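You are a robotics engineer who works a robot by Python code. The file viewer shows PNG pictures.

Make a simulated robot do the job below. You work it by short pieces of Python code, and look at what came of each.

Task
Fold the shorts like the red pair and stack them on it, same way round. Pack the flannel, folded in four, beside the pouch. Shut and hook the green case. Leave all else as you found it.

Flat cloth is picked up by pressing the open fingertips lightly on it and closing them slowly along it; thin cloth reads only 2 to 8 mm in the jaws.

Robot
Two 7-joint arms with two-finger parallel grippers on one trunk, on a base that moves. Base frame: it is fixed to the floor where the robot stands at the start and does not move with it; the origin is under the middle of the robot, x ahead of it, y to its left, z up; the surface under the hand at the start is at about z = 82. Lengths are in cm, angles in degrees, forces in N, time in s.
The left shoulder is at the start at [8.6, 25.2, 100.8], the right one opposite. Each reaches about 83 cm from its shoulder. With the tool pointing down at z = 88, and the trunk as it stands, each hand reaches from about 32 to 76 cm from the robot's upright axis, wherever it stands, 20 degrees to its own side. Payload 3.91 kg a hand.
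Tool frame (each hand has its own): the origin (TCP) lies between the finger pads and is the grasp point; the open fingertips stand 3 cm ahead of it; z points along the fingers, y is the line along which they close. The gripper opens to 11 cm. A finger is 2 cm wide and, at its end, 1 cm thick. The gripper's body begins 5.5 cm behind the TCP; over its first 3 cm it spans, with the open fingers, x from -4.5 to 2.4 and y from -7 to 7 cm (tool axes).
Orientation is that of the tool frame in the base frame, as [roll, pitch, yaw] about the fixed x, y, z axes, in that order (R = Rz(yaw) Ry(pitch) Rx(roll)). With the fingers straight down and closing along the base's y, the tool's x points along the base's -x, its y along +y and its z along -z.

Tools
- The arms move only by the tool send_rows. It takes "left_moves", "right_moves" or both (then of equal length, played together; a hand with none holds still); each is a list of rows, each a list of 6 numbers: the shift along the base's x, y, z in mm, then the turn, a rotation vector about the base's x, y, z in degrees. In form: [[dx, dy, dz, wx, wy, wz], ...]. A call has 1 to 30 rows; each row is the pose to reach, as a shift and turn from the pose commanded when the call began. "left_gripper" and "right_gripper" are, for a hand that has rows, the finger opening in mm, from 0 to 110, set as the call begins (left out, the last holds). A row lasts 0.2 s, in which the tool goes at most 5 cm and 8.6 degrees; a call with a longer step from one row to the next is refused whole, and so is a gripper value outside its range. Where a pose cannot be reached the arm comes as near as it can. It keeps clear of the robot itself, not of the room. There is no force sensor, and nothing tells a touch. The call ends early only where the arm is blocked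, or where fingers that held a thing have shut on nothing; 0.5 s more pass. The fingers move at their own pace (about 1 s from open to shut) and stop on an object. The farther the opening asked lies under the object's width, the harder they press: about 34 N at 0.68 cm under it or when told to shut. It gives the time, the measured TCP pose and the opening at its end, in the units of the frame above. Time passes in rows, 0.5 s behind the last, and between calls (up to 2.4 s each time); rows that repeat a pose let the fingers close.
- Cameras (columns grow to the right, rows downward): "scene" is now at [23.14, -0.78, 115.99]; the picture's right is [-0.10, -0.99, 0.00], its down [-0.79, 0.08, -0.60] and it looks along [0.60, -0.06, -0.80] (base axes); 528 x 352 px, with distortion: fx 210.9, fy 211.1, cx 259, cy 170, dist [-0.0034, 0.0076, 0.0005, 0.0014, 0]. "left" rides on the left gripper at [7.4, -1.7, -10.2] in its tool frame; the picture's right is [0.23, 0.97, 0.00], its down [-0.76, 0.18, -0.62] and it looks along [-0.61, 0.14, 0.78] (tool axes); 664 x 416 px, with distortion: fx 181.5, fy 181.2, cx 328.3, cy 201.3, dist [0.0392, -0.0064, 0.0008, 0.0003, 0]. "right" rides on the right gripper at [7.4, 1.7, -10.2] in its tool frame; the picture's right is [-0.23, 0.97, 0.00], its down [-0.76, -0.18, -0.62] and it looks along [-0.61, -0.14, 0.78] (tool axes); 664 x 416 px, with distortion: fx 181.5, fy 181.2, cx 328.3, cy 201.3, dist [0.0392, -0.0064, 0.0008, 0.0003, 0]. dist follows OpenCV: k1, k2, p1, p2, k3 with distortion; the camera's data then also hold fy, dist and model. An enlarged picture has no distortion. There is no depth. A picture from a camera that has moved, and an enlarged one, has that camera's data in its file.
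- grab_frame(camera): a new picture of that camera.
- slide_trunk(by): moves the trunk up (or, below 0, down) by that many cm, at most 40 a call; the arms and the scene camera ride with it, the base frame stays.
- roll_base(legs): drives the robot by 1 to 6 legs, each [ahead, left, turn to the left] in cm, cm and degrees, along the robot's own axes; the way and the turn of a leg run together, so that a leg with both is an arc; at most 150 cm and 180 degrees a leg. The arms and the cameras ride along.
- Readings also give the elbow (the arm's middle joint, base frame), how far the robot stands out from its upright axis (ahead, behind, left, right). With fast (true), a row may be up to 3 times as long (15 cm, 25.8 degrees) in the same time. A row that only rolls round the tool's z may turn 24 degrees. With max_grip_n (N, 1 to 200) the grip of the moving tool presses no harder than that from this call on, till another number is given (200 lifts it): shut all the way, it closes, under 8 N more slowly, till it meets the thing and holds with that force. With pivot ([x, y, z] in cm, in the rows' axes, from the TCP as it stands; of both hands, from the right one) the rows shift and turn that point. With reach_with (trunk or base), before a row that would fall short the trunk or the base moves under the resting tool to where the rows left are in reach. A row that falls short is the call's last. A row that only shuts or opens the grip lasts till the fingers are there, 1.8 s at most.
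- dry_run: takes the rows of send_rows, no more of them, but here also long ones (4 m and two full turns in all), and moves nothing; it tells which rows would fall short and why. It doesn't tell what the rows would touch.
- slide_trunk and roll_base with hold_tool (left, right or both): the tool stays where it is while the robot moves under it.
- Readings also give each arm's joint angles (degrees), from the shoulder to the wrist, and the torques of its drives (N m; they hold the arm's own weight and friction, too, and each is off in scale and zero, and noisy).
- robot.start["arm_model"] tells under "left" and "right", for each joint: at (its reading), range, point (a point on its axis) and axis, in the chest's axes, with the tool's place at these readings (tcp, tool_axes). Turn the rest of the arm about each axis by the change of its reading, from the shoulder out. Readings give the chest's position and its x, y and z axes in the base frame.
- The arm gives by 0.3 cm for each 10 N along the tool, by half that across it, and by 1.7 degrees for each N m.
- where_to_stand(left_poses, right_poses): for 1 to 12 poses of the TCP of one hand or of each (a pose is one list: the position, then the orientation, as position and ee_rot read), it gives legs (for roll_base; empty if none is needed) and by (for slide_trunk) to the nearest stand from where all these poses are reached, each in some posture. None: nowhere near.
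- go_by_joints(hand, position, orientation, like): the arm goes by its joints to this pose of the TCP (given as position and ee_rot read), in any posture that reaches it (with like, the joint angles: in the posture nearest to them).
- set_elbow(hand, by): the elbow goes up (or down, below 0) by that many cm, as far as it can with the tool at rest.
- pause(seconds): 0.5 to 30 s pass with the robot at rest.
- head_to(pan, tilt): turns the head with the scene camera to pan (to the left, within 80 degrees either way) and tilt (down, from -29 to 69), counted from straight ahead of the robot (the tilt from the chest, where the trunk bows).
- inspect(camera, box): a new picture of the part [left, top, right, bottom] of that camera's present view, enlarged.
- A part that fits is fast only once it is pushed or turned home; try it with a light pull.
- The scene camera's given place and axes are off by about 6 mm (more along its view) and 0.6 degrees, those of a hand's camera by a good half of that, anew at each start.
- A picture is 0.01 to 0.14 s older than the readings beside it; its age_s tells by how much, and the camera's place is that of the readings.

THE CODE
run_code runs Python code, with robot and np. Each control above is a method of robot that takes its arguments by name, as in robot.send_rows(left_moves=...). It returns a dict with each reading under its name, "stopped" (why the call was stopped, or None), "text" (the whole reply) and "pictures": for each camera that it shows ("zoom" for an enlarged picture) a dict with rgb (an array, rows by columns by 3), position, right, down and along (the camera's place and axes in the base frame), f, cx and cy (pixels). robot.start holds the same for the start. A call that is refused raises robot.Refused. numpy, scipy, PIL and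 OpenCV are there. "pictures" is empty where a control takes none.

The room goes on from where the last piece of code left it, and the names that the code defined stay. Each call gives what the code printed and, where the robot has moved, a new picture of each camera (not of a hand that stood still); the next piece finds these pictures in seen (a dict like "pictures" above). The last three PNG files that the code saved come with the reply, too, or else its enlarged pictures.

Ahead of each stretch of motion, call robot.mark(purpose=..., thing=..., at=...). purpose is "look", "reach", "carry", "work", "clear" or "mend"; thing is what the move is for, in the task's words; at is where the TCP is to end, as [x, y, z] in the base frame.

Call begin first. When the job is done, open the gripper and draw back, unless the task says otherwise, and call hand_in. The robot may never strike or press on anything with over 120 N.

Request:
begin()

```text
The code runs in /workdir/runs/start0.
clock: 0.0
left_position: [49.63, 36.51, 98.17]
left_ee_rot: [-179.8, 0.4, 180.0]
left_opening: 11.0
left_joint angles: [156.8, 61.9, -102.6, 100.7, 107.2, -101.8, 39.1]
left_joint torques: [12.73, -5.42, 8.24, -1.33, 0.03, 0.01, -0.13]
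left_elbow: [24.5, 53.21, 109.82]
right_position: [45.54, -7.39, 106.37]
right_ee_rot: [179.9, 0.3, -179.9]
right_opening: 11.0
right_joint angles: [154.7, 23.2, -84.4, 95.0, -61.1, 103.5, -103.4]
right_joint torques: [13.76, -2.48, 6.92, -2.24, -0.15, -0.02, 0.4]
right_elbow: [36.1, -35.62, 116.72]
trunk travel left (down, up): [-26.7, 24.7]
robot x, y, heading: [-0.36, -0.24, -0.1]
stands out: [55.0, 32.0, 60.0, 42.0]
chest position: [6.98, -0.0, 101.96]
chest axes: [[0.8161, 0.0, -0.5779], [0.0, 1.0, 0.0], [0.5779, 0.0, 0.8161]]
head pan, tilt: [-5.8, 52.9]
at 0 s; pictures: scene, right, left
```

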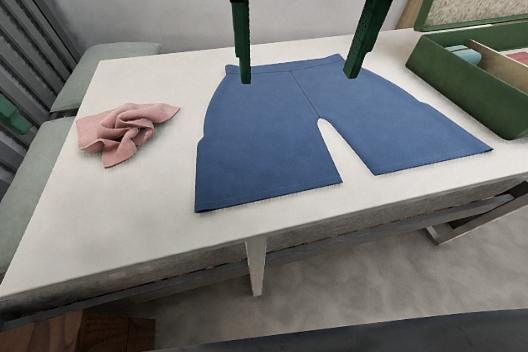

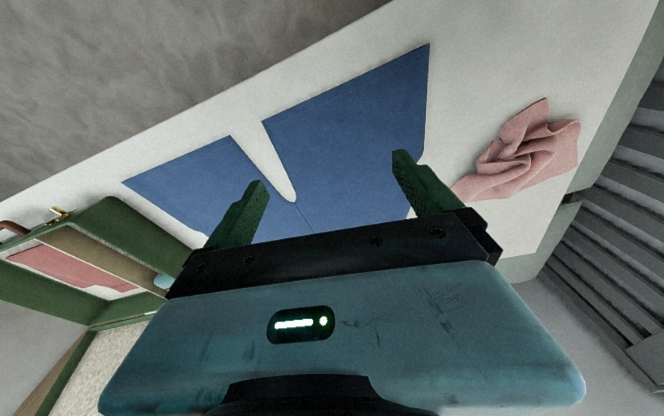

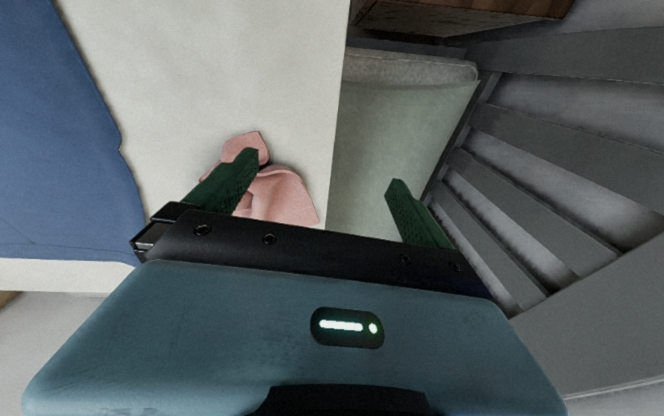

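```python
import numpy as np, cv2
from PIL import Image
s=robot.start
for k,v in s.items():
    if k not in('pictures','text'): print(k,v)
for c,p in s['pictures'].items():
    print(c,{k:v for k,v in p.items() if k!='rgb'})
def save(p,name,scale=1):
    im=Image.fromarray(p['rgb'])
    if scale!=1: im=im.resize((int(im.width*scale),int(im.height*scale)),Image.LANCZOS)
    im.save(name)
r=robot.inspect(camera='scene',box=[352,0,528,160]); print(r['text']); 
print({k:v for k,v in r['pictures']['zoom'].items() if k!='rgb'}, r['pictures']['zoom']['rgb'].shape)
r=robot.inspect(camera='right',box=[0,170,220,360])
```

```text
stopped None
clock 0.0
left_position [49.63, 36.51, 98.17]
left_ee_rot [-179.8, 0.4, 180.0]
left_opening 11.0
left_joint angles [156.8, 61.9, -102.6, 100.7, 107.2, -101.8, 39.1]
left_joint torques [12.73, -5.42, 8.24, -1.33, 0.03, 0.01, -0.13]
left_elbow [24.5, 53.21, 109.82]
right_position [45.54, -7.39, 106.37]
right_ee_rot [179.9, 0.3, -179.9]
right_opening 11.0
right_joint angles [154.7, 23.2, -84.4, 95.0, -61.1, 103.5, -103.4]
right_joint torques [13.76, -2.48, 6.92, -2.24, -0.15, -0.02, 0.4]
right_elbow [36.1, -35.62, 116.72]
trunk travel left (down, up) [-26.7, 24.7]
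robot x, y, heading [-0.36, -0.24, -0.1]
stands out [55.0, 32.0, 60.0, 42.0]
chest position [6.98, -0.0, 101.96]
chest axes [[0.8161, 0.0, -0.5779], [0.0, 1.0, 0.0], [0.5779, 0.0, 0.8161]]
head pan, tilt [-5.8, 52.9]
arm_model {'left': {'at': [156.76, 61.86, -102.64, 100.74, 107.22, -101.83, 39.12], 'range': [[-66.0, 170.0], [-23.0, 147.0], [-147.0, 147.0], [2.0, 144.0], [-164.0, 164.0], [-115.0, 115.0], [-172.0, 172.0]], 'point': [[2.0, 18.2, 0.0], [2.0, 25.2, 0.0], [3.86, 34.0, 4.33], [9.81, 53.17, 16.53], [15.55, 49.45, 24.21], [25.92, 36.57, 36.98], [29.12, 36.55, 32.51]], 'axis': [[0.0, -1.0, 0.0], [-0.9189, 0.0, 0.3946], [-0.1861, -0.8818, -0.4333], [0.8204, 0.1032, -0.5623], [-0.4965, 0.6164, -0.6112], [-0.5137, -0.7762, -0.3656], [-0.5831, 0.0032, 0.8124]], 'slides': [False, False, False, False, False, False, False], 'tcp': [37.0, 36.51, 21.54], 'tool_axes': [[-0.8124, -0.0005, -0.5831], [0.0015, 1.0, -0.0029], [0.5831, -0.0032, -0.8124]]}, 'right': {'at': [154.7, 23.18, -84.37, 94.99, -61.06, 103.54, -103.41], 'range': [[-66.0, 170.0], [-23.0, 147.0], [-147.0, 147.0], [2.0, 144.0], [-164.0, 164.0], [-115.0, 115.0], [-172.0, 172.0]], 'point': [[2.0, -18.2, 0.0], [2.0, -25.2, 0.0], [5.92, -29.13, 8.3], [15.31, -35.55, 28.85], [16.94, -27.2, 34.6], [17.86, -7.44, 41.33], [21.06, -7.43, 36.86]], 'axis': [[0.0, -1.0, 0.0], [0.9041, 0.0, -0.4273], [0.3928, -0.3936, 0.8311], [-0.9162, -0.0902, 0.3903], [0.0442, 0.9456, 0.3222], [-0.7918, 0.2298, -0.5658], [0.5818, 0.0023, -0.8133]], 'slides': [False, False, False, False, False, False, False], 'tcp': [28.92, -7.4, 25.88], 'tool_axes': [[-0.8133, -0.0022, -0.5818], [-0.0031, 1.0, 0.0006], [0.5818, 0.0023, -0.8133]]}}
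scene {'position': array([ 23.14,  -0.78, 115.99]), 'right': array([-0.1015, -0.9948,  0.    ]), 'down': array([-0.7929,  0.0809, -0.6039]), 'along': array([ 0.6008, -0.0613, -0.7971]), 'f': 210.9, 'cx': 259.0, 'cy': 170.0, 'fy': 211.1, 'dist': array([-0.0034,  0.0076,  0.0005,  0.0014,  0.    ]), 'model': 'radial', 'age_s': 0.134}
right {'position': array([ 38.08,  -5.68, 116.52]), 'right': array([0.2255, 0.9742, 0.004 ]), 'down': array([ 0.7588, -0.1783,  0.6264]), 'along': array([ 0.611 , -0.1382, -0.7794]), 'f': 181.5, 'cx': 328.3, 'cy': 201.3, 'fy': 181.2, 'dist': array([ 0.0392, -0.0064,  0.0008,  0.0003,  0.    ]), 'model': 'radial', 'age_s': 0.135}
left {'position': array([ 42.27,  34.9 , 108.3 ]), 'right': array([-0.2274,  0.9738, -0.004 ]), 'down': array([0.7575, 0.1794, 0.6277]), 'along': array([ 0.612 ,  0.1397, -0.7785]), 'f': 181.5, 'cx': 328.3, 'cy': 201.3, 'fy': 181.2, 'dist': array([ 0.0392, -0.0064,  0.0008,  0.0003,  0.    ]), 'model': 'radial', 'age_s': 0.112}
2.22 times; it has an f, cx and cy of its own
{'position': array([ 23.14,  -0.78, 115.99]), 'right': array([-0.1015, -0.9948,  0.    ]), 'down': array([-0.7929,  0.0809, -0.6039]), 'along': array([ 0.6008, -0.0613, -0.7971]), 'f': 468.4, 'cx': -77.1, 'cy': 376.2, 'age_s': 0.134} (354, 528, 3)
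at 0 s; pictures: 002_zoom.png, 003_zoom.png
```

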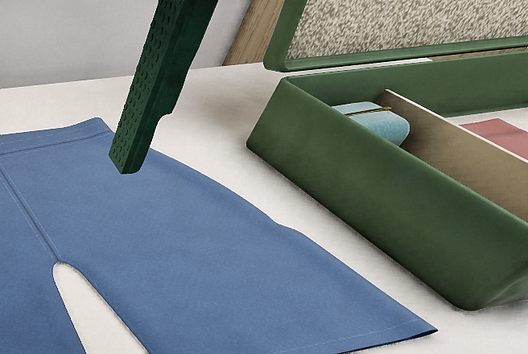

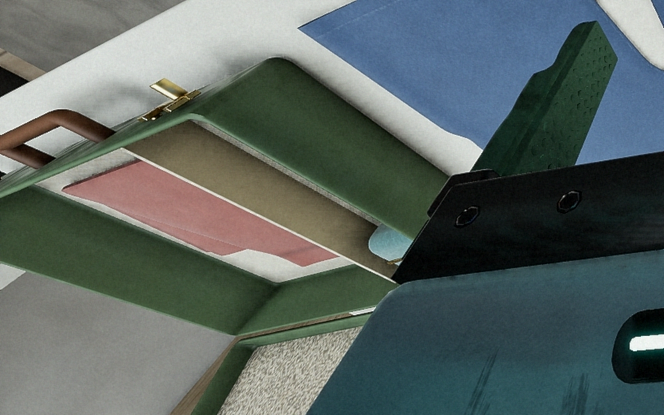

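```python
S0=dict(s['pictures'])
robot.mark(purpose='look',thing='green case',at=[45.54,-7.39,106.37])
r=robot.head_to(pan=-50,tilt=38); print(r['text'])
p=robot.grab_frame(camera='scene')['pictures']['scene']; S1=p
print({k:v for k,v in p.items() if k!='rgb'})
save(p,'a.png',2)
```

```text
clock: 1.5
left_position: [49.63, 36.51, 98.17]
left_ee_rot: [-179.8, 0.4, 180.0]
left_opening: 11.0
left_joint angles: [156.8, 61.9, -102.6, 100.7, 107.2, -101.8, 39.1]
left_joint torques: [12.73, -5.73, 8.33, -1.4, 0.0, 0.07, -0.15]
left_elbow: [24.5, 53.21, 109.82]
right_position: [45.54, -7.39, 106.37]
right_ee_rot: [179.9, 0.3, -179.9]
right_opening: 11.0
right_joint angles: [154.7, 23.2, -84.4, 95.0, -61.1, 103.5, -103.4]
right_joint torques: [14.15, -2.35, 7.18, -2.1, -0.17, -0.01, 0.38]
right_elbow: [36.2, -35.6, 116.7]
trunk travel left (down, up): [-26.7, 24.7]
robot x, y, heading: [-0.36, -0.24, -0.1]
stands out: [55.0, 32.0, 60.0, 42.0]
chest position: [6.98, -0.0, 101.96]
chest axes: [[0.8161, 0.0, -0.5779], [0.0, 1.0, 0.0], [0.5779, 0.0, 0.8161]]
head pan, tilt: [-49.9, 38.0]
{'position': array([ 21.26,  -6.95, 118.19]), 'right': array([-0.7653, -0.6436,  0.    ]), 'down': array([-0.396 ,  0.4708, -0.7884]), 'along': array([ 0.5074, -0.6033, -0.6152]), 'f': 210.9, 'cx': 259.0, 'cy': 170.0, 'fy': 211.1, 'dist': array([-0.0034,  0.0076,  0.0005,  0.0014,  0.    ]), 'model': 'radial', 'age_s': 0.137}
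at 2 s; pictures: scene, a.png
```

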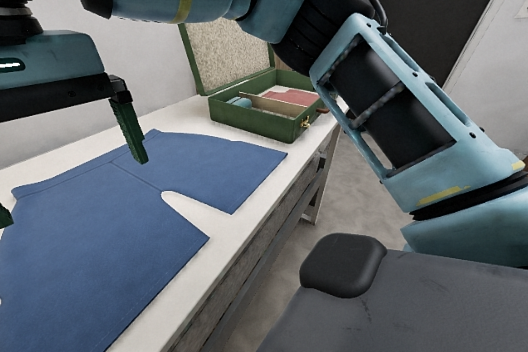

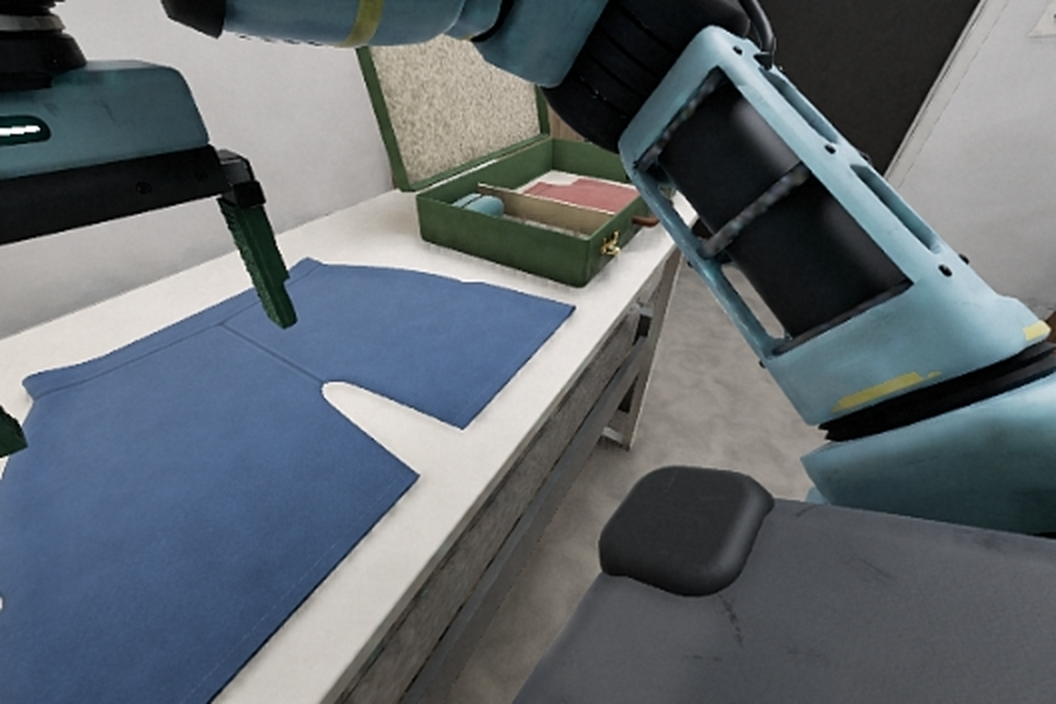

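```python
r=robot.inspect(camera='scene',box=[220,65,340,145]); Z1=r['pictures']['zoom']; save(Z1,'a.png',2)
r=robot.inspect(camera='scene',box=[255,75,325,120]); Z2=r['pictures']['zoom']; save(Z2,'b.png',2)
r=robot.inspect(camera='right',box=[0,225,135,315]); Z3=r['pictures']['zoom']; save(Z3,'c.png',1.6)
def ray(p,u,v):
    if 'dist' in p and p.get('dist') is not None:
        K=np.array([[p['f'],0,p['cx']],[0,p.get('fy',p['f']),p['cy']],[0,0,1.]])
        x,y=cv2.undistortPointsIter(np.array([[[u,v]]],float),K,np.array(p['dist'],float),None,None,(3,100,1e-9))[0,0]
    else:
        x,y=(u-p['cx'])/p['f'],(v-p['cy'])/p['f']
    d=x*np.array(p['right'])+y*np.array(p['down'])+np.array(p['along'])
    return np.array(p['position'],float),d/np.linalg.norm(d)
def hit(p,u,v,z=82.):
    o,d=ray(p,u,v); return np.round(o+d*(z-o[2])/d[2],2)
def proj(p,X):
    X=np.atleast_2d(np.array(X,float))-np.array(p['position'])
    c=np.stack([X@p['right'],X@p['down'],X@p['along']],1)
    x=c[:,0]/c[:,2];y=c[:,1]/c[:,2]
    if p.get('dist') is not None:
        k1,k2,p1,p2,k3=p['dist']; r2=x*x+y*y; g=1+k1*r2+k2*r2*r2+k3*r2**3
        x,y=x*g+2*p1*x*y+p2*(r2+2*x*x), y*g+p1*(r2+2*y*y)+2*p2*x*y
    return np.stack([p['cx']+p['f']*x,p['cy']+p.get('fy',p['f'])*y],1)
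def tri(*obs):
    A=np.zeros((3,3));b=np.zeros(3);rs=[]
    for p,u,v in obs:
        o,d=ray(p,u,v);M=np.eye(3)-np.outer(d,d);A+=M;b+=M@o;rs.append((o,M))
    X=np.linalg.solve(A,b)
    return np.round(X,2),[round(float(np.linalg.norm(M@(X-o))),2) for o,M in rs]
def ortho(p,x0,x1,y0,y1,z=82.,s=10,grid=5,name=None):
    # top view: up = +x, left = +y
    xs=x1-(np.arange(int((x1-x0)*s))+.5)/s; ys=y1-(np.arange(int((y1-y0)*s))+.5)/s
    XX,YY=np.meshgrid(xs,ys,indexing='ij')
    P=np.stack([XX.ravel(),YY.ravel(),np.full(XX.size,z)],1)
    uv=proj(p,P).astype(np.float32)
    Q=P-np.array(p['position']); dd=Q@p['along']
    bad=(dd<=1)|(np.linalg.norm(Q,axis=1)>2.7*dd); uv[bad]=-10
    im=cv2.remap(p['rgb'],uv[:,0].reshape(XX.shape),uv[:,1].reshape(XX.shape),cv2.INTER_CUBIC)
    if grid:
        ov=im.copy()
        for x in np.arange(np.ceil(x0/grid)*grid,x1,grid):
            r=int((x1-x)*s); cv2.line(ov,(0,r),(im.shape[1],r),(255,255,0),1); cv2.putText(im,'%g'%x,(0,r),0,.4,(255,0,0),1);cv2.putText(ov,'%g'%x,(0,r),0,.4,(255,0,0),1)
        for y in np.arange(np.ceil(y0/grid)*grid,y1,grid):
            c=int((y1-y)*s); cv2.line(ov,(c,0),(c,im.shape[0]),(255,255,0),1); cv2.putText(im,'%g'%y,(c,10),0,.4,(255,0,0),1);cv2.putText(ov,'%g'%y,(c,10),0,.4,(255,0,0),1)
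        im=cv2.addWeighted(im,.75,ov,.25,0)
    if name: Image.fromarray(im).save(name)
    return im
print(tri((S0['scene'],195,212),(S0['right'],430,43)))
print(tri((S0['scene'],342,182),(S0['right'],261,120),(S1,209.5,238.5)))
print(tri((S0['scene'],374,175),(S0['right'],231,135),(S1,232,214.5)))
print(tri((S0['scene'],493,150),(S0['right'],121,182),(S1,287.5,153.5)))
print(tri((S0['scene'],320,118),(S0['right'],294,203),(S1,162,192)))
```

```text
(array([40.47,  8.56, 82.36]), [0.09, 0.09])
(array([ 44.38, -19.28,  81.92]), [0.14, 0.04, 0.16])
(array([ 45.76, -26.56,  81.26]), [0.06, 0.24, 0.29])
(array([ 49.79, -55.  ,  81.47]), [0.27, 0.06, 0.26])
(array([ 64.13, -20.42,  81.49]), [0.13, 0.08, 0.15])
at 2 s; pictures: a.png, b.png, c.png
```

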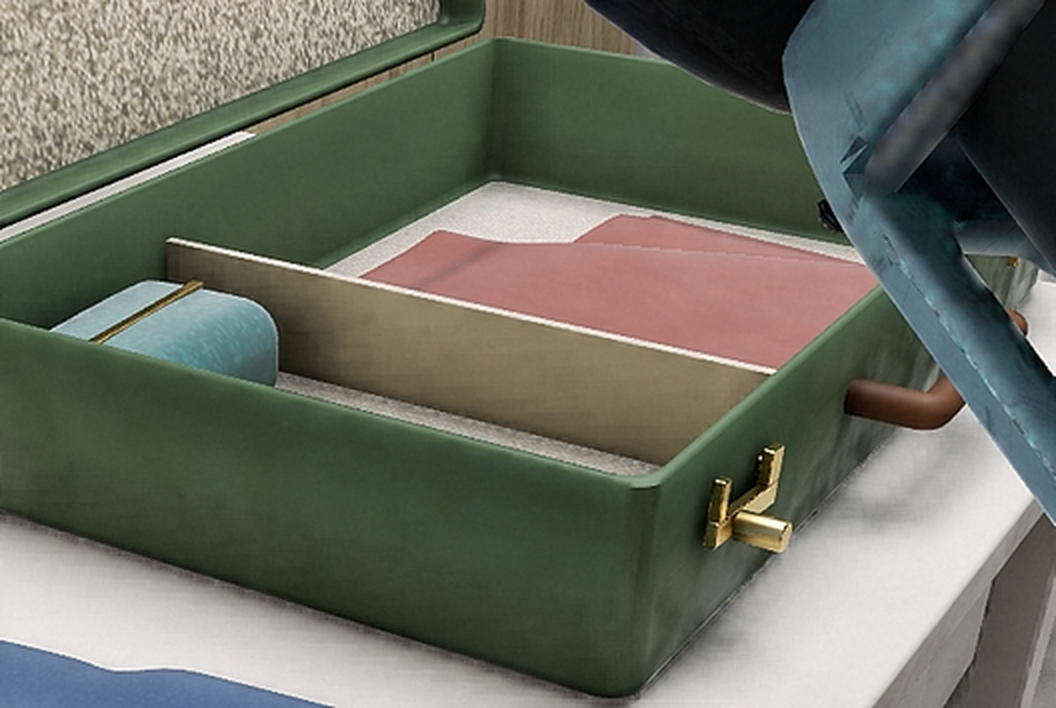

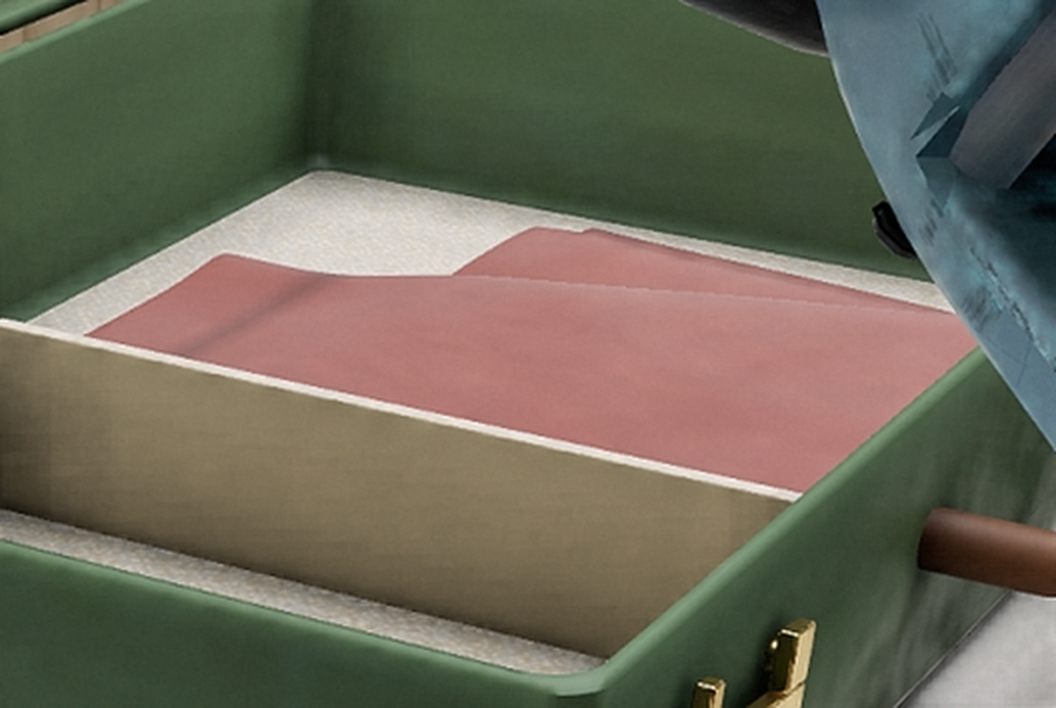

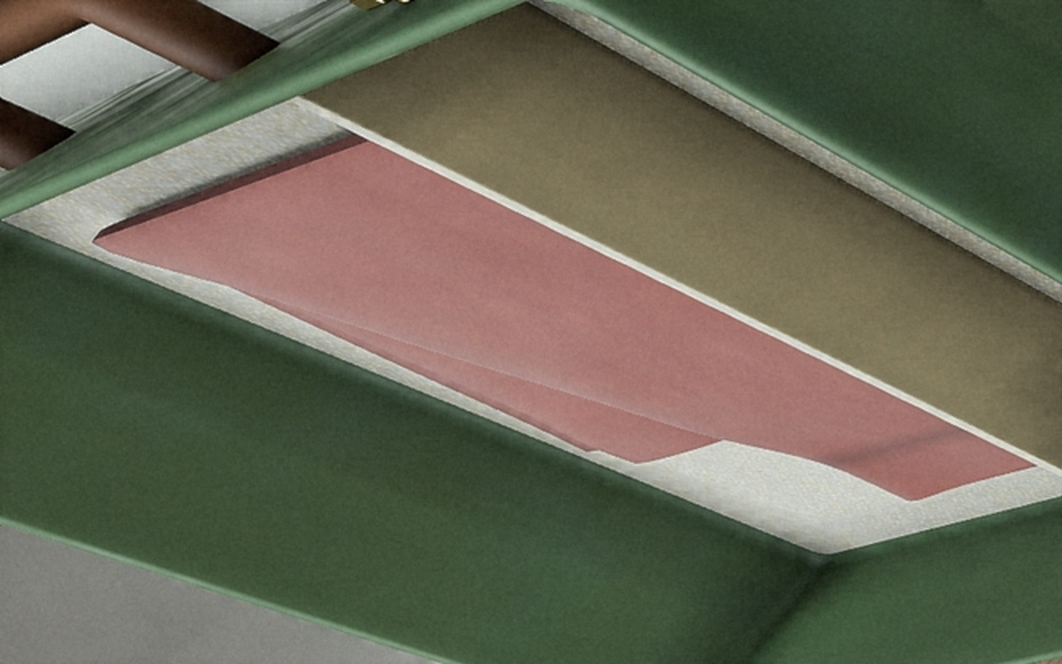

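```python
ortho(S0['scene'],25,105,-75,55,z=81.8,s=8,name='a.png')
ortho(Z1,45,105,-120,-55,z=83.5,s=12,name='b.png')
ortho(Z3,45,105,-120,-55,z=83.5,s=12,name='c.png')
```

```text
at 2 s; pictures: a.png, b.png, c.png
```

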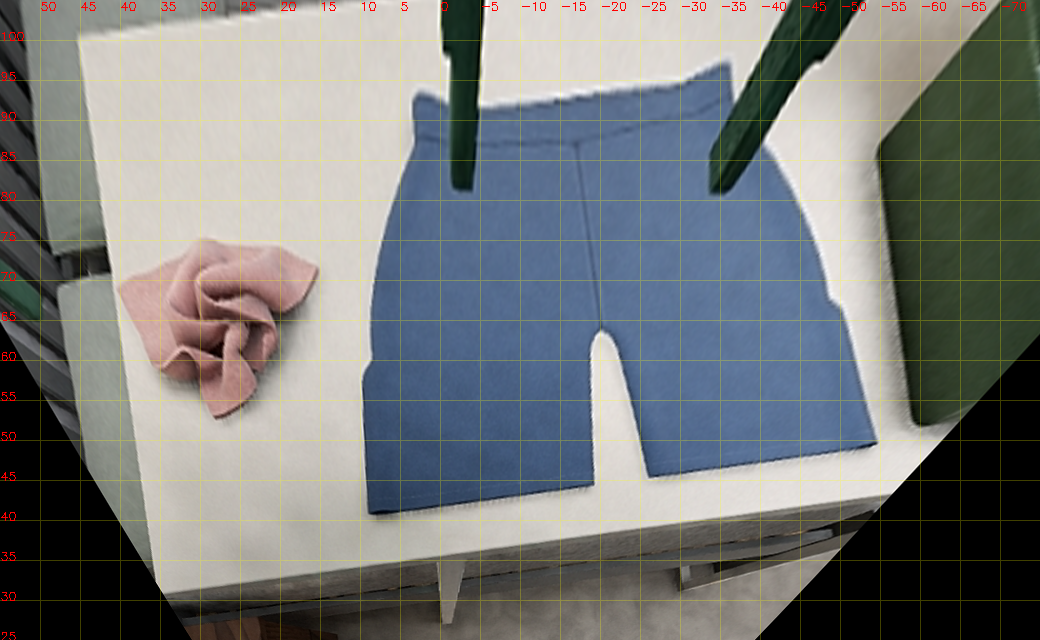

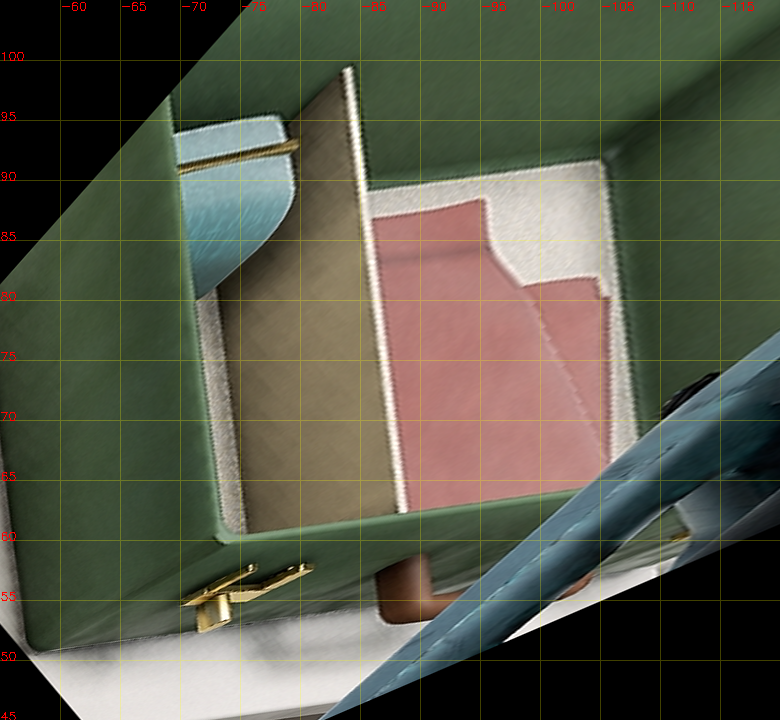

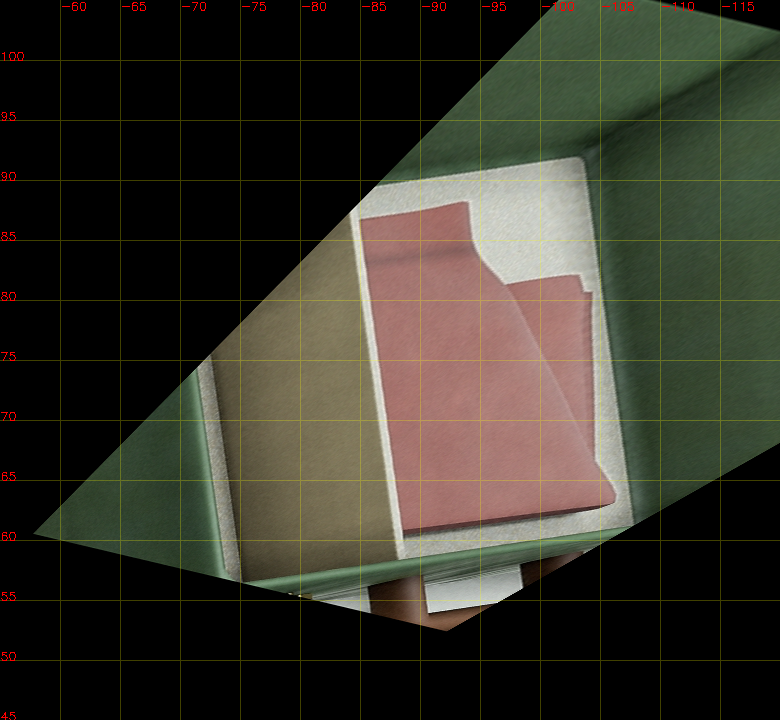

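```python
import time
from scipy.spatial.transform import Rotation as Rot
TH=np.radians(7.6); RT=np.array([[np.cos(TH),-np.sin(TH),0],[np.sin(TH),np.cos(TH),0],[0,0,1]])
def B(*p): return RT@np.array(p if len(p)==3 else p[0],float)      # table frame -> base frame
def T(p): return np.round(RT.T@np.array(p,float),2)
R0=np.diag([-1.,1,-1])
def ori(yaw=0,fwd=0,side=0,spin=0):
    # table frame: fingers down, closing along v; spin about own axis; fwd: tips lean to +u; side: tips lean to +v; then yaw
    return RT@Rot.from_euler('z',yaw,degrees=True).as_matrix()@Rot.from_euler('x',side,degrees=True).as_matrix()@Rot.from_euler('y',-fwd,degrees=True).as_matrix()@Rot.from_euler('z',spin,degrees=True).as_matrix()@R0
def eul(R): return [float(x) for x in Rot.from_matrix(R).as_euler('xyz',degrees=True)]
def pose(p,R): return [float(x) for x in B(p)]+eul(R)
for f in (0,30,45):
    r=robot.where_to_stand(left_poses=[pose((89,-11,84.5),ori(fwd=f)),pose((89,-46,84.5),ori(fwd=f))],right_poses=[pose((45,0,84.5),ori()),pose((45,-57,84.5),ori())])
    print(f,r['text'])
r=robot.where_to_stand(left_poses=[pose((80,20,84.5),ori())]); print(r['text'])
r=robot.dry_run(left_moves=[[350,-100,-130,0,0,0]]); print(r['text'])
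r=robot.inspect(camera='scene',box=[170,120,400,352]); save(r['pictures']['zoom'],'a.png',2)
r=robot.inspect(camera='right',box=[100,0,460,130]); save(r['pictures']['zoom'],'b.png',1.5)
r=robot.inspect(camera='left',box=[200,110,340,240]); save(r['pictures']['zoom'],'c.png',1.5)
```

```text
0 legs: None
by: None
30 legs: None
by: None
45 legs: None
by: None
legs: [[0.0, 0.0, -30.0]]
by: 0.0
left hand would fall short: row 1 (row 1: the arm is stretched; short by 13.5 cm and 0.0 degrees; no clear posture reaches the last pose from here; it does with the base 20.0 cm ahead and 0.0 to the left; with reach_with the robot looks for a place from which the rows are in reach)
at 2 s; pictures: scene, a.png, b.png, c.png
```

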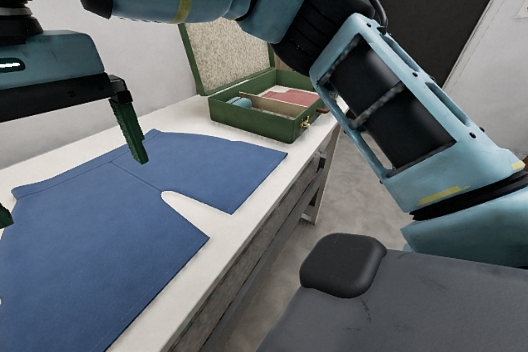

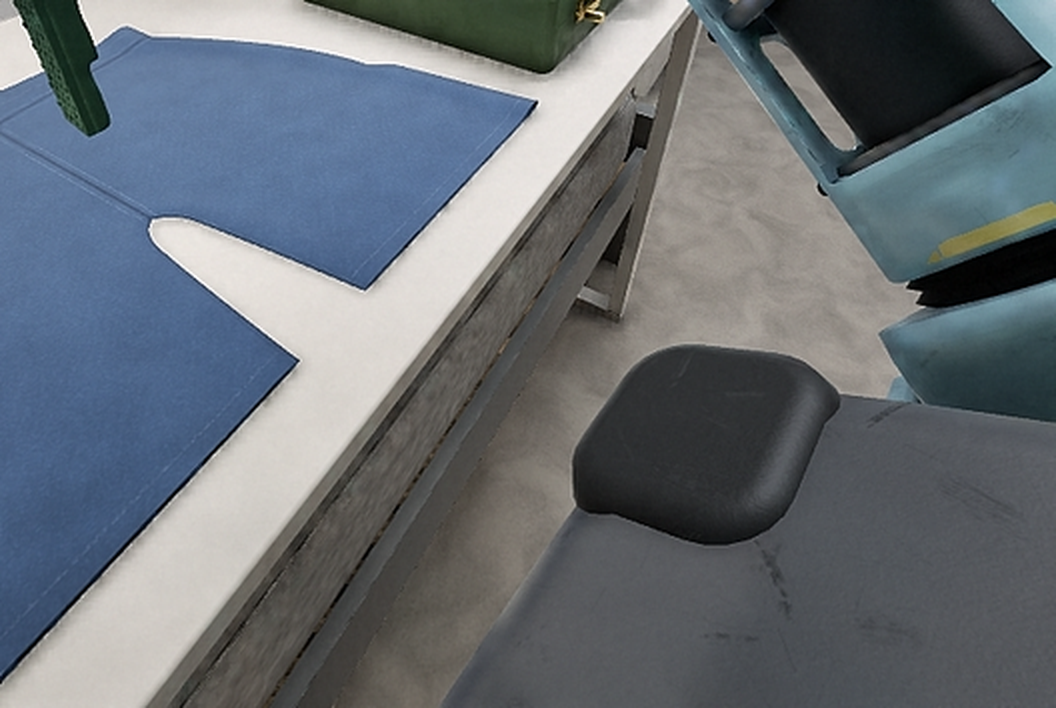

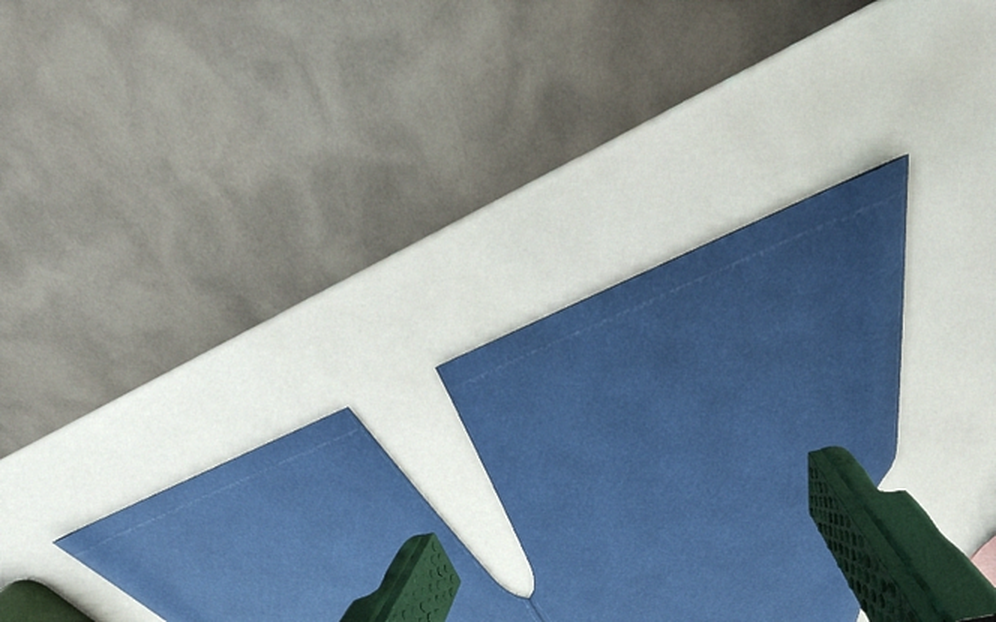

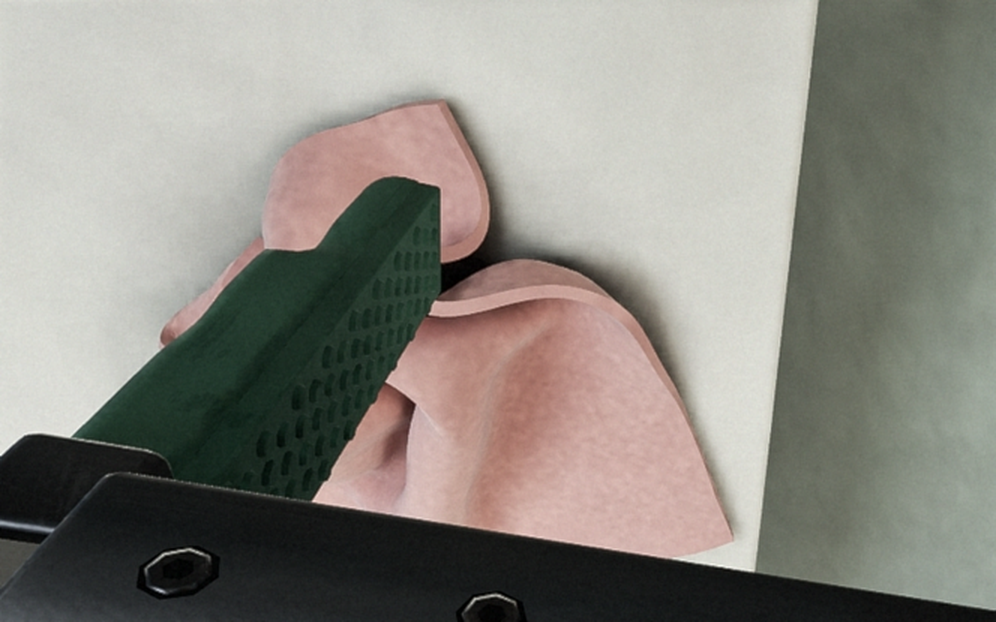

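```python
import os,glob
print([ (f,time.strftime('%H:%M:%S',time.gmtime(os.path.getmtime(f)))) for f in sorted(glob.glob('*.png'))][:4])
for u in (72,76,80,84,88):
    r=robot.where_to_stand(left_poses=[pose((u,-3,84.5),ori())],right_poses=[pose((u,-53,84.5),ori())]); print(u,r['legs'],r['by'])
for f in (0,20,30,45,60):
    r=robot.where_to_stand(left_poses=[pose((89,-11,84.5),ori(fwd=f))]); print('L',f,r['legs'],r['by'])
    r=robot.where_to_stand(right_poses=[pose((89,-11,84.5),ori(fwd=f)),pose((89,-46,84.5),ori(fwd=f))]); print('R2',f,r['legs'],r['by'])
    r=robot.where_to_stand(left_poses=[pose((89,-11,84.5),ori(fwd=f)),pose((89,-46,84.5),ori(fwd=f))]); print('L2',f,r['legs'],r['by'])
```

```text
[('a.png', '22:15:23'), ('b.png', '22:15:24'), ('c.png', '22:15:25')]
72 [[22.5, -37.5, 0.0]] 0.0
76 [[30.0, -37.5, 0.0]] 10.0
80 [[30.0, -37.5, 0.0]] 10.0
84 [[30.0, -37.5, 0.0]] 10.0
88 None None
L 0 [[22.5, -37.5, 0.0], [0.0, 0.0, -30.0]] 0.0
R2 0 [[15.0, -30.0, 0.0], [0.0, 0.0, 90.0]] 0.0
L2 0 [[22.5, -37.5, 0.0], [0.0, 0.0, -30.0]] 0.0
L 20 [[30.0, -37.5, 0.0]] 10.0
R2 20 [[15.0, -30.0, 0.0], [0.0, 0.0, 90.0]] 0.0
L2 20 [[22.5, -45.0, 0.0], [0.0, 0.0, -15.0]] 0.0
L 30 [[22.5, -37.5, 0.0]] 0.0
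R2 30 [[7.5, -15.0, 0.0], [0.0, 0.0, 60.0]] 0.0
L2 30 [[22.5, -37.5, 0.0], [0.0, 0.0, -15.0]] 0.0
L 45 [[7.5, -15.0, 0.0], [0.0, 0.0, -30.0]] 0.0
R2 45 [[7.5, -15.0, 0.0], [0.0, 0.0, 60.0]] 0.0
L2 45 [[30.0, -37.5, 0.0]] 10.0
L 60 [[7.5, -15.0, 0.0], [0.0, 0.0, -15.0]] -10.0
R2 60 [[7.5, -15.0, 0.0], [0.0, 0.0, 30.0]] -10.0
L2 60 [[22.5, -45.0, 0.0]] 0.0
at 2 s; pictures: scene
```

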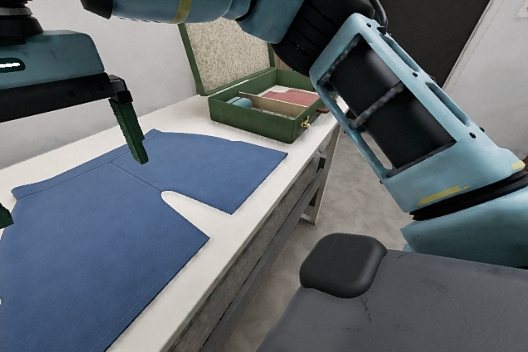

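```python
from scipy.optimize import least_squares
AM=s['arm_model']
ST={'r':s}
def upd(r):
    if 'left_position' in r: ST['r']=r
    return r
def cur(h):
    r=ST['r']; return np.array(r[h+'_position'],float),Rot.from_euler('xyz',r[h+'_ee_rot'],degrees=True).as_matrix()
def fk(h,q):
    m=AM[h]; R=np.eye(3); t=np.zeros(3); pts=[]
    for i in range(7):
        a=np.array(m['axis'][i]);a/=np.linalg.norm(a);p=np.array(m['point'][i])
        pts.append(R@p+t)
        Ri=Rot.from_rotvec(a*np.radians(q[i]-m['at'][i])).as_matrix()
        t=R@(p-Ri@p)+t; R=R@Ri
    return R@np.array(m['tcp'])+t, R@np.array(m['tool_axes']).T, pts
CH=np.array(s['chest axes']).T; CP=np.array(s['chest position'])
for h in('left','right'):
    p,R,pts=fk(h,AM[h]['at']); print(CH@p+CP,eul(CH@R),[np.round(CH@x+CP,1) for x in pts])
def row(h,p,R,p0=None,Rc=None):
    if p0 is None: p0,Rc=cur(h)
    return [float(x) for x in (np.array(p)-p0)*10]+[float(x) for x in Rot.from_matrix(R@Rc.T).as_rotvec(degrees=True)]
for x in (66,70,72,74,76):
    print(x,robot.dry_run(left_moves=[row('left',(x,25,84.5),R0)])['text'][:260])
for x in (22,26,30,34,38):
    for y in (0,-20):
        print(x,y,robot.dry_run(right_moves=[row('right',(45,y,86),R0),row('right',(x,y,84.5),R0)])['text'][:260])
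print(robot.dry_run(left_moves=[row('left',(60,25,84.5),R0)]))
```

```text
[49.623666 36.51     98.156494] [-179.81559940904012, 0.3656203185865051, -179.97214264398806] [array([  8.6,  18.2, 100.8]), array([  8.6,  25.2, 100.8]), array([ 12.6,  34. , 103.3]), array([ 24.5,  53.2, 109.8]), array([ 33.7,  49.4, 112.7]), array([ 49.5,  36.6, 117.2]), array([ 49.5,  36.6, 111.7])]
[ 45.537664  -7.4      106.3678  ] [179.8690599974059, 0.2752242485908343, -179.87474297191625] [array([  8.6, -18.2, 100.8]), array([  8.6, -25.2, 100.8]), array([ 16.6, -29.1, 105.3]), array([ 36.1, -35.6, 116.7]), array([ 40.8, -27.2, 120.4]), array([ 45.4,  -7.4, 125.4]), array([ 45.5,  -7.4, 119.9])]
66 every row is in reach
70 every row is in reach
72 every row is in reach
74 left hand would fall short: row 1 (row 1: the arm is stretched; short by 1.5 cm and 0.0 degrees; the last pose is in reach with the trunk moved by -10.0 cm; with reach_with the robot looks for a place from which the rows are in reach)
76 left hand would fall short: row 1 (row 1: the arm is stretched; short by 3.9 cm and 0.0 degrees; no clear posture reaches the last pose from here; it does with the base 10.0 cm ahead and 0.0 to the left; it does with the tool turned by [0.0, -30.0, 0.0] degree
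22 0 right hand would fall short: row 2 (row 2: the arm would meet the robot's body; short by 4.8 cm and 0.0 degrees; the last pose is in reach with the trunk moved by 10.0 cm; with reach_with the robot looks for a place from which the rows are in reach)
22 -20 right hand would fall short: row 2 (row 2: joint 4 at its end (1 is at the shoulder); short by 11.5 cm and 0.0 degrees; the last pose is in reach with the trunk moved by 20.0 cm; with reach_with the robot looks for a place from which the rows are in reach)
26 0 right hand would fall short: row 2 (row 2: the arm would meet the robot's body; short by 0.6 cm and 0.0 degrees; the last pose is in reach with the trunk moved by 5.0 cm; with reach_with the robot looks for a place from which the rows are in reach)
26 -20 right hand would fall short: row 2 (row 2: joint 4 at its end (1 is at the shoulder); short by 7.5 cm and 0.0 degrees; the last pose is in reach with the trunk moved by 20.0 cm; with reach_with the robot looks for a place from which the rows are in reach)
30 0 every row is in reach
30 -20 right hand would fall short: row 2 (row 2: joint 4 at its end (1 is at the shoulder); short by 3.5 cm and 0.0 degrees; the last pose is in reach with the trunk moved by -15.0 cm; with reach_with the robot looks for a place from which the rows are in reach)
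34 0 every row is in reach
34 -20 every row is in reach
38 0 every row is in reach
38 -20 every row is in reach
{'stopped': None, 'text': 'every row is in reach', 'every row is in reach': '', 'pictures': {}}
at 2 s; pictures: scene
```

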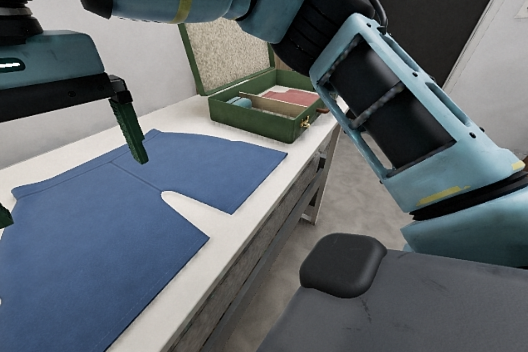

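```python
def Rz(a): return Rot.from_euler('z',a,degrees=True).as_matrix()
def base_now():
    x,y,h=ST['r']['robot x, y, heading']; return np.array([x,y,0.]),Rz(h)
def dry(stand,L=None,Rr=None,dz=0):
    # stand (u,v,heading rel. table); poses: (p table, R base)
    ps=B(stand[0],stand[1],0); Rs=Rz(7.6+stand[2]); pn,Rn=base_now()
    M=Rn@Rs.T; kw={}
    for h,P in(('left',L),('right',Rr)):
        if P: kw[h+'_moves']=[row(h,M@(B(p)-ps)+pn-[0,0,dz],M@R) for p,R in P]
    try: return robot.dry_run(**kw)['text']
    except robot.Refused as e: return 'REF '+str(e)
def foldposes(fl=35,yr=45,fr=20):
    L=[((88,-12,92),ori(fwd=fl)),((88,-12,84.3),ori(fwd=fl)),((88,-20,94),ori(fwd=fl)),((88,-30,96),ori(fwd=fl,yaw=-10)),((88,-39,93),ori(fwd=fl,yaw=-15)),((88,-46,86),ori(fwd=fl,yaw=-20))]
    Rr=[((45,0,92),ori(yaw=yr,fwd=fr)),((45,0,84.6),ori(yaw=yr,fwd=fr)),((45,-12,97),ori(yaw=yr*.7,fwd=fr*.5)),((45,-29,101),ori(yaw=yr*.3)),((45,-46,96),ori(side=10)),((45,-58,86),ori(side=25))]
    return L,Rr
t=time.time()
for st in [(u,v,h) for u in (8,11,14) for v in(-32,-38) for h in (0,-10)]:
    L,Rr=foldposes(40,20,10)
    print(st,'L:',dry(st,L=L)[:150].replace('left hand would fall short',''),'| R:',dry(st,Rr=Rr)[:170].replace('right hand would fall short',''))
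print(time.time()-t)
```

```text
(8, -32, 0) L: : row 5, 6 (row 5: the arm would meet the robot's body; short by 7.6 cm and 4.0 degrees; no clear posture reaches the last p | R: : row 1, 2, 3, 4, 5, 6 (row 1: the arm would meet the robot's body; short by 18.0 cm and 9.0 degrees; another posture of the arm reaches the la
(8, -32, -10) L: : row 6 (row 6: the arm is stretched; short by 0.9 cm and 0.0 degrees; the last pose is in reach with the trunk moved by -5. | R: : row 1, 2, 3, 4 (row 1: the arm would meet the robot's body; short by 24.8 cm and 16.0 degrees; another posture of the arm reaches the last po
(8, -38, 0) L: : row 6 (row 6: the arm would meet the robot's body; short by 9.7 cm and 5.0 degrees; no clear posture reaches the last pose | R: : row 1, 2, 3, 4 (row 1: the arm would meet the robot's body; short by 24.1 cm and 11.0 degrees; another posture of the arm reaches the last po
(8, -38, -10) L: every row is in reach | R: : row 1, 2, 3, 4, 5 (row 1: the arm would meet the robot's body; short by 31.1 cm and 18.0 degrees; another posture of the arm reaches the last
(11, -32, 0) L: : row 5, 6 (row 5: the arm would meet the robot's body; short by 1.5 cm and 1.0 degrees; no clear posture reaches the last p | R: : row 1, 2, 3, 4, 5, 6 (row 1: the arm would meet the robot's body; short by 18.0 cm and 9.0 degrees; another posture of the arm reaches the la
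(11, -32, -10) L: every row is in reach | R: : row 1, 2, 3, 4, 5, 6 (row 1: the arm would meet the robot's body; short by 26.5 cm and 16.0 degrees; another posture of the arm reaches the l
(11, -38, 0) L: : row 6 (row 6: the arm would meet the robot's body; short by 0.8 cm and 0.0 degrees; the last pose is in reach with the tru | R: : row 1, 2, 3, 4, 5, 6 (row 1: the arm would meet the robot's body; short by 24.4 cm and 11.0 degrees; the last pose is in reach with the trunk
(11, -38, -10) L: every row is in reach | R: : row 1, 2, 3, 4, 5 (row 1: the arm would meet the robot's body; short by 32.2 cm and 18.0 degrees; another posture of the arm reaches the last
(14, -32, 0) L: : row 6 (row 6: the arm would meet the robot's body; short by 5.9 cm and 3.0 degrees; no clear posture reaches the last pose | R: : row 1, 2, 3, 4, 5, 6 (row 1: the arm would meet the robot's body; short by 19.7 cm and 9.0 degrees; the last pose is in reach with the trunk 
(14, -32, -10) L: every row is in reach | R: : row 1, 2, 3, 4, 5, 6 (row 1: the arm would meet the robot's body; short by 30.9 cm and 19.0 degrees; another posture of the arm reaches the l
(14, -38, 0) L: every row is in reach | R: : row 1, 2, 3, 4, 5, 6 (row 1: the arm would meet the robot's body; short by 25.1 cm and 11.0 degrees; the last pose is in reach with the trunk
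(14, -38, -10) L: every row is in reach | R: : row 1, 2, 3, 4, 5, 6 (row 1: the arm would meet the robot's body; short by 36.4 cm and 20.0 degrees; another posture of the arm reaches the l
6.02730131149292
at 2 s; pictures: scene
```

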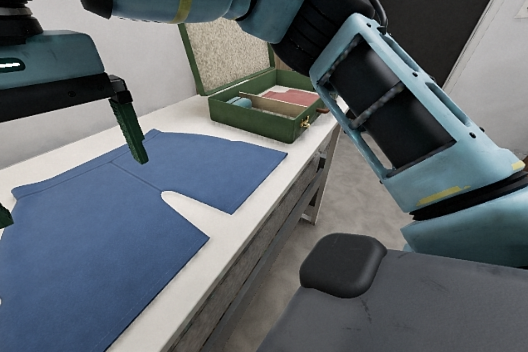

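```python
def zoom(cam,box,name=None,sc=1.6,gam=None):
    p=robot.inspect(camera=cam,box=[int(b) for b in box])['pictures']['zoom']
    if name:
        im=p['rgb']
        if gam: im=(255*(im/255.)**gam).astype(np.uint8)
        save({'rgb':im},name,sc)
    return p
p=zoom('right',[0,235,66,277]); im=p['rgb']; print(p['f'])
def enh(im,lo=None,hi=None):
    g=im.astype(float); lo=np.percentile(g,2) if lo is None else lo; hi=np.percentile(g,98) if hi is None else hi
    return np.clip((g-lo)/(hi-lo)*255,0,255).astype(np.uint8)
save({'rgb':enh(im,20,200)},'a.png',1.7)
p=zoom('right',[45,260,135,305]); save({'rgb':enh(p['rgb'],70,200)},'b.png',1.7)
p=zoom('scene',[262,82,322,108]); save({'rgb':enh(p['rgb'],80,200)},'c.png',2.2)
```

```text
1873.9
at 2 s; pictures: a.png, b.png, c.png
```

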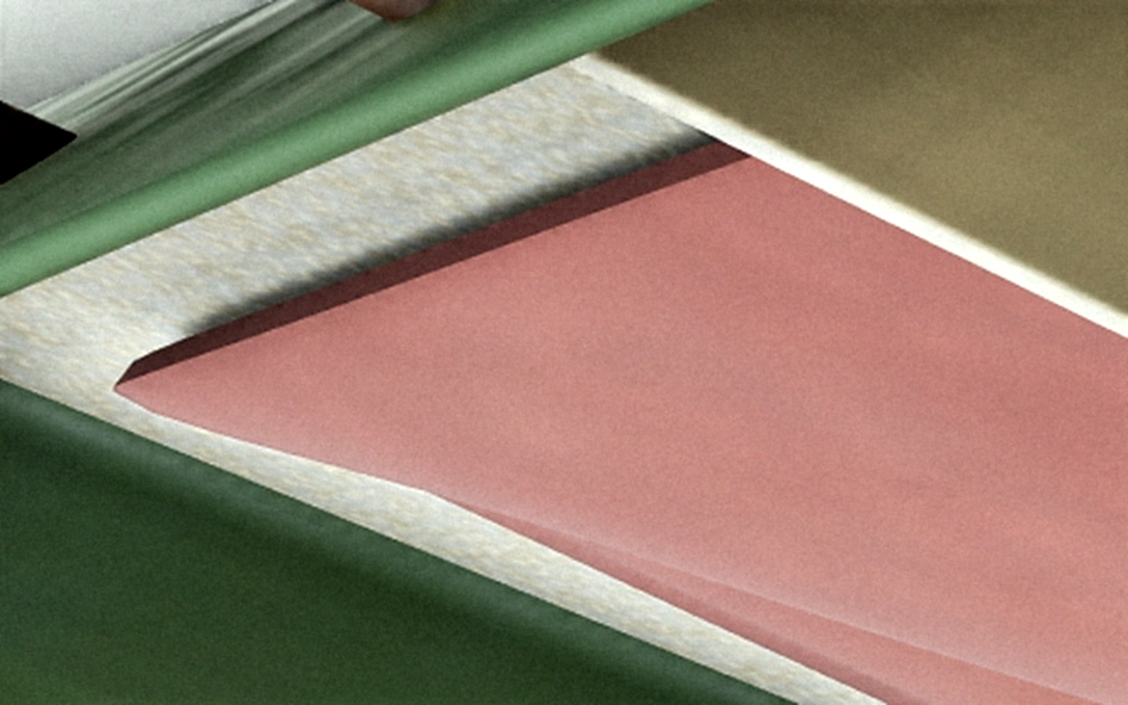

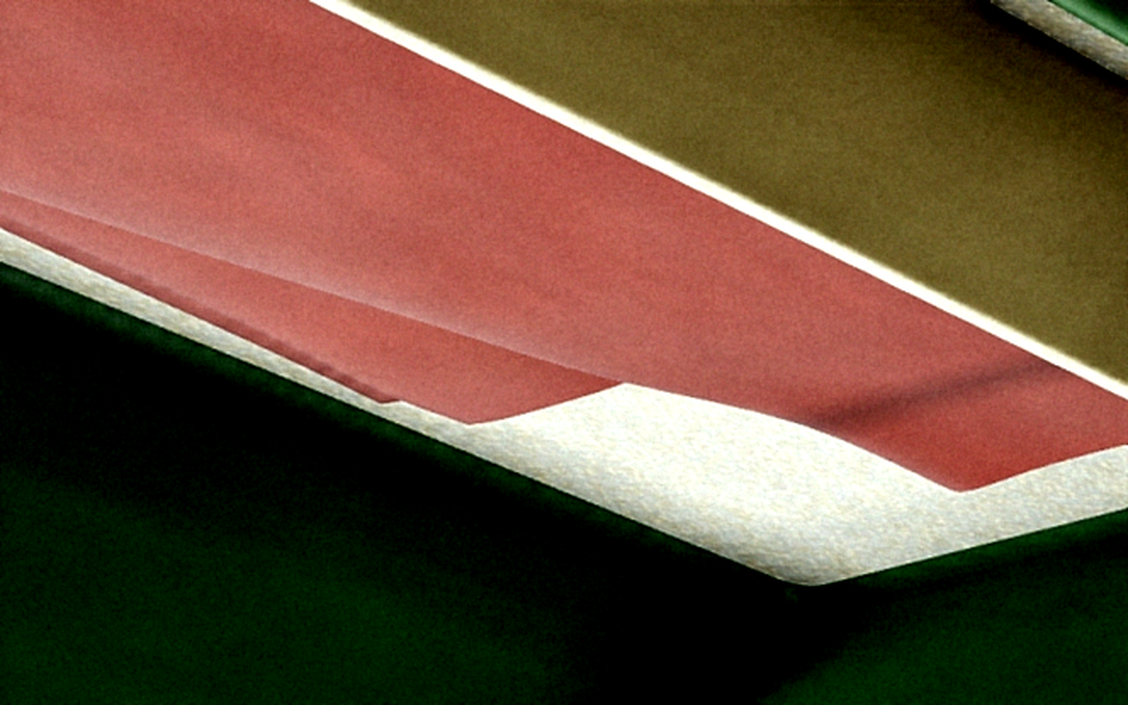

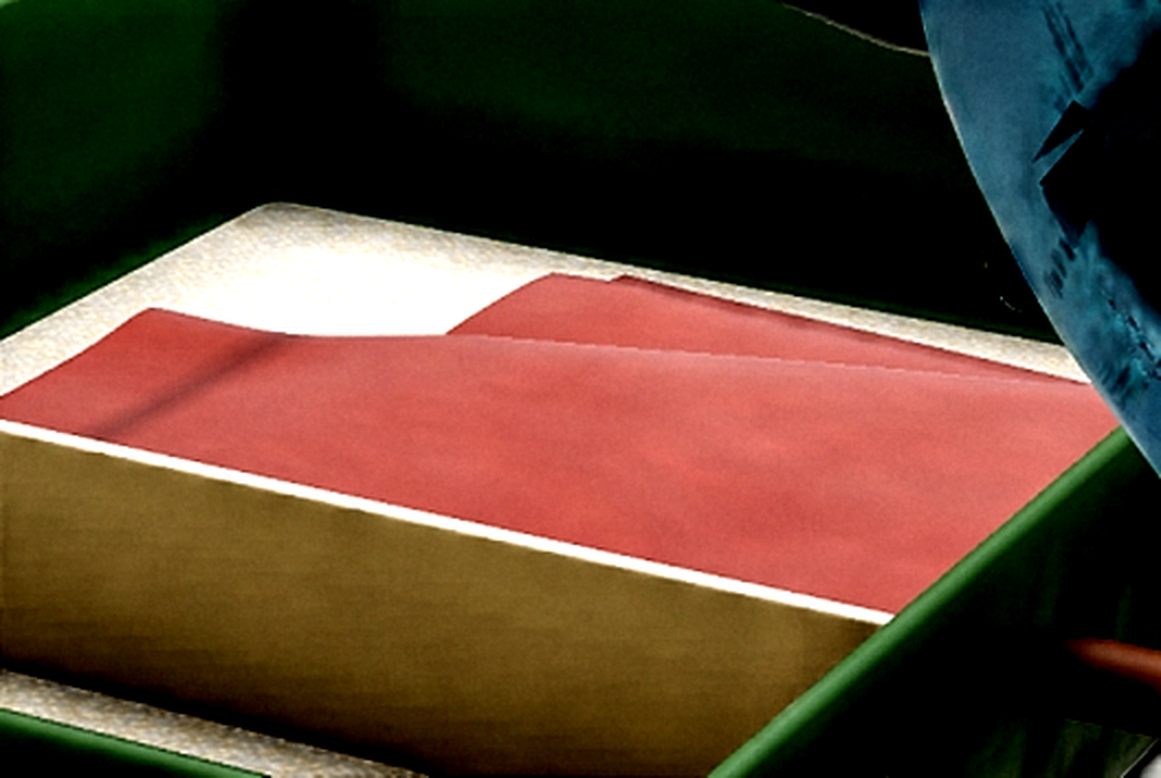

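```python
def tip(p,R):  # TCP (table frame) for the fingertips' middle at p
    return np.array(p,float)-3*(RT.T@R[:,2])
for h in (25,30,35):
  for v0,v1 in((-35,-68),(-38,-72)):
    Rf=ori(fwd=30)
    a=dry((12,v0,h),L=[((44.5,-0.5,92),ori()),((44.5,-.5,84.8),ori()),((44.5,-6,95),ori()),((44.5,-14,99),ori())],
        Rr=[(tip((88.5,-13,90),Rf),Rf),(tip((88.5,-13,82),Rf),Rf),(tip((88.5,-14,90),Rf),Rf),(tip((88.5,-16,92),Rf),Rf)])
    b=dry((12,v1,h),L=[((44.5,-40,99),ori()),((44.5,-50,94),ori()),((44.5,-55,86),ori())],
        Rr=[(tip((88.5,-43,90),Rf),Rf),(tip((88.5,-43,83),Rf),Rf)])
    print(h,v0,v1,a[:250],'||',b[:250])
```

```text
25 -35 -68 every row is in reach || REF give rows for one hand, or as many for the one as for the other
25 -38 -72 right hand would fall short: row 1 (row 1: the arm is stretched; short by 0.6 cm and 1.0 degrees; another posture of the arm reaches the last pose; with reach_with the robot looks for a place from which the rows are in reach) || REF give rows for one hand, or as many for the one as for the other
30 -35 -68 every row is in reach || REF give rows for one hand, or as many for the one as for the other
30 -38 -72 every row is in reach || REF give rows for one hand, or as many for the one as for the other
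35 -35 -68 every row is in reach || REF give rows for one hand, or as many for the one as for the other
35 -38 -72 every row is in reach || REF give rows for one hand, or as many for the one as for the other
at 2 s; pictures: scene
```

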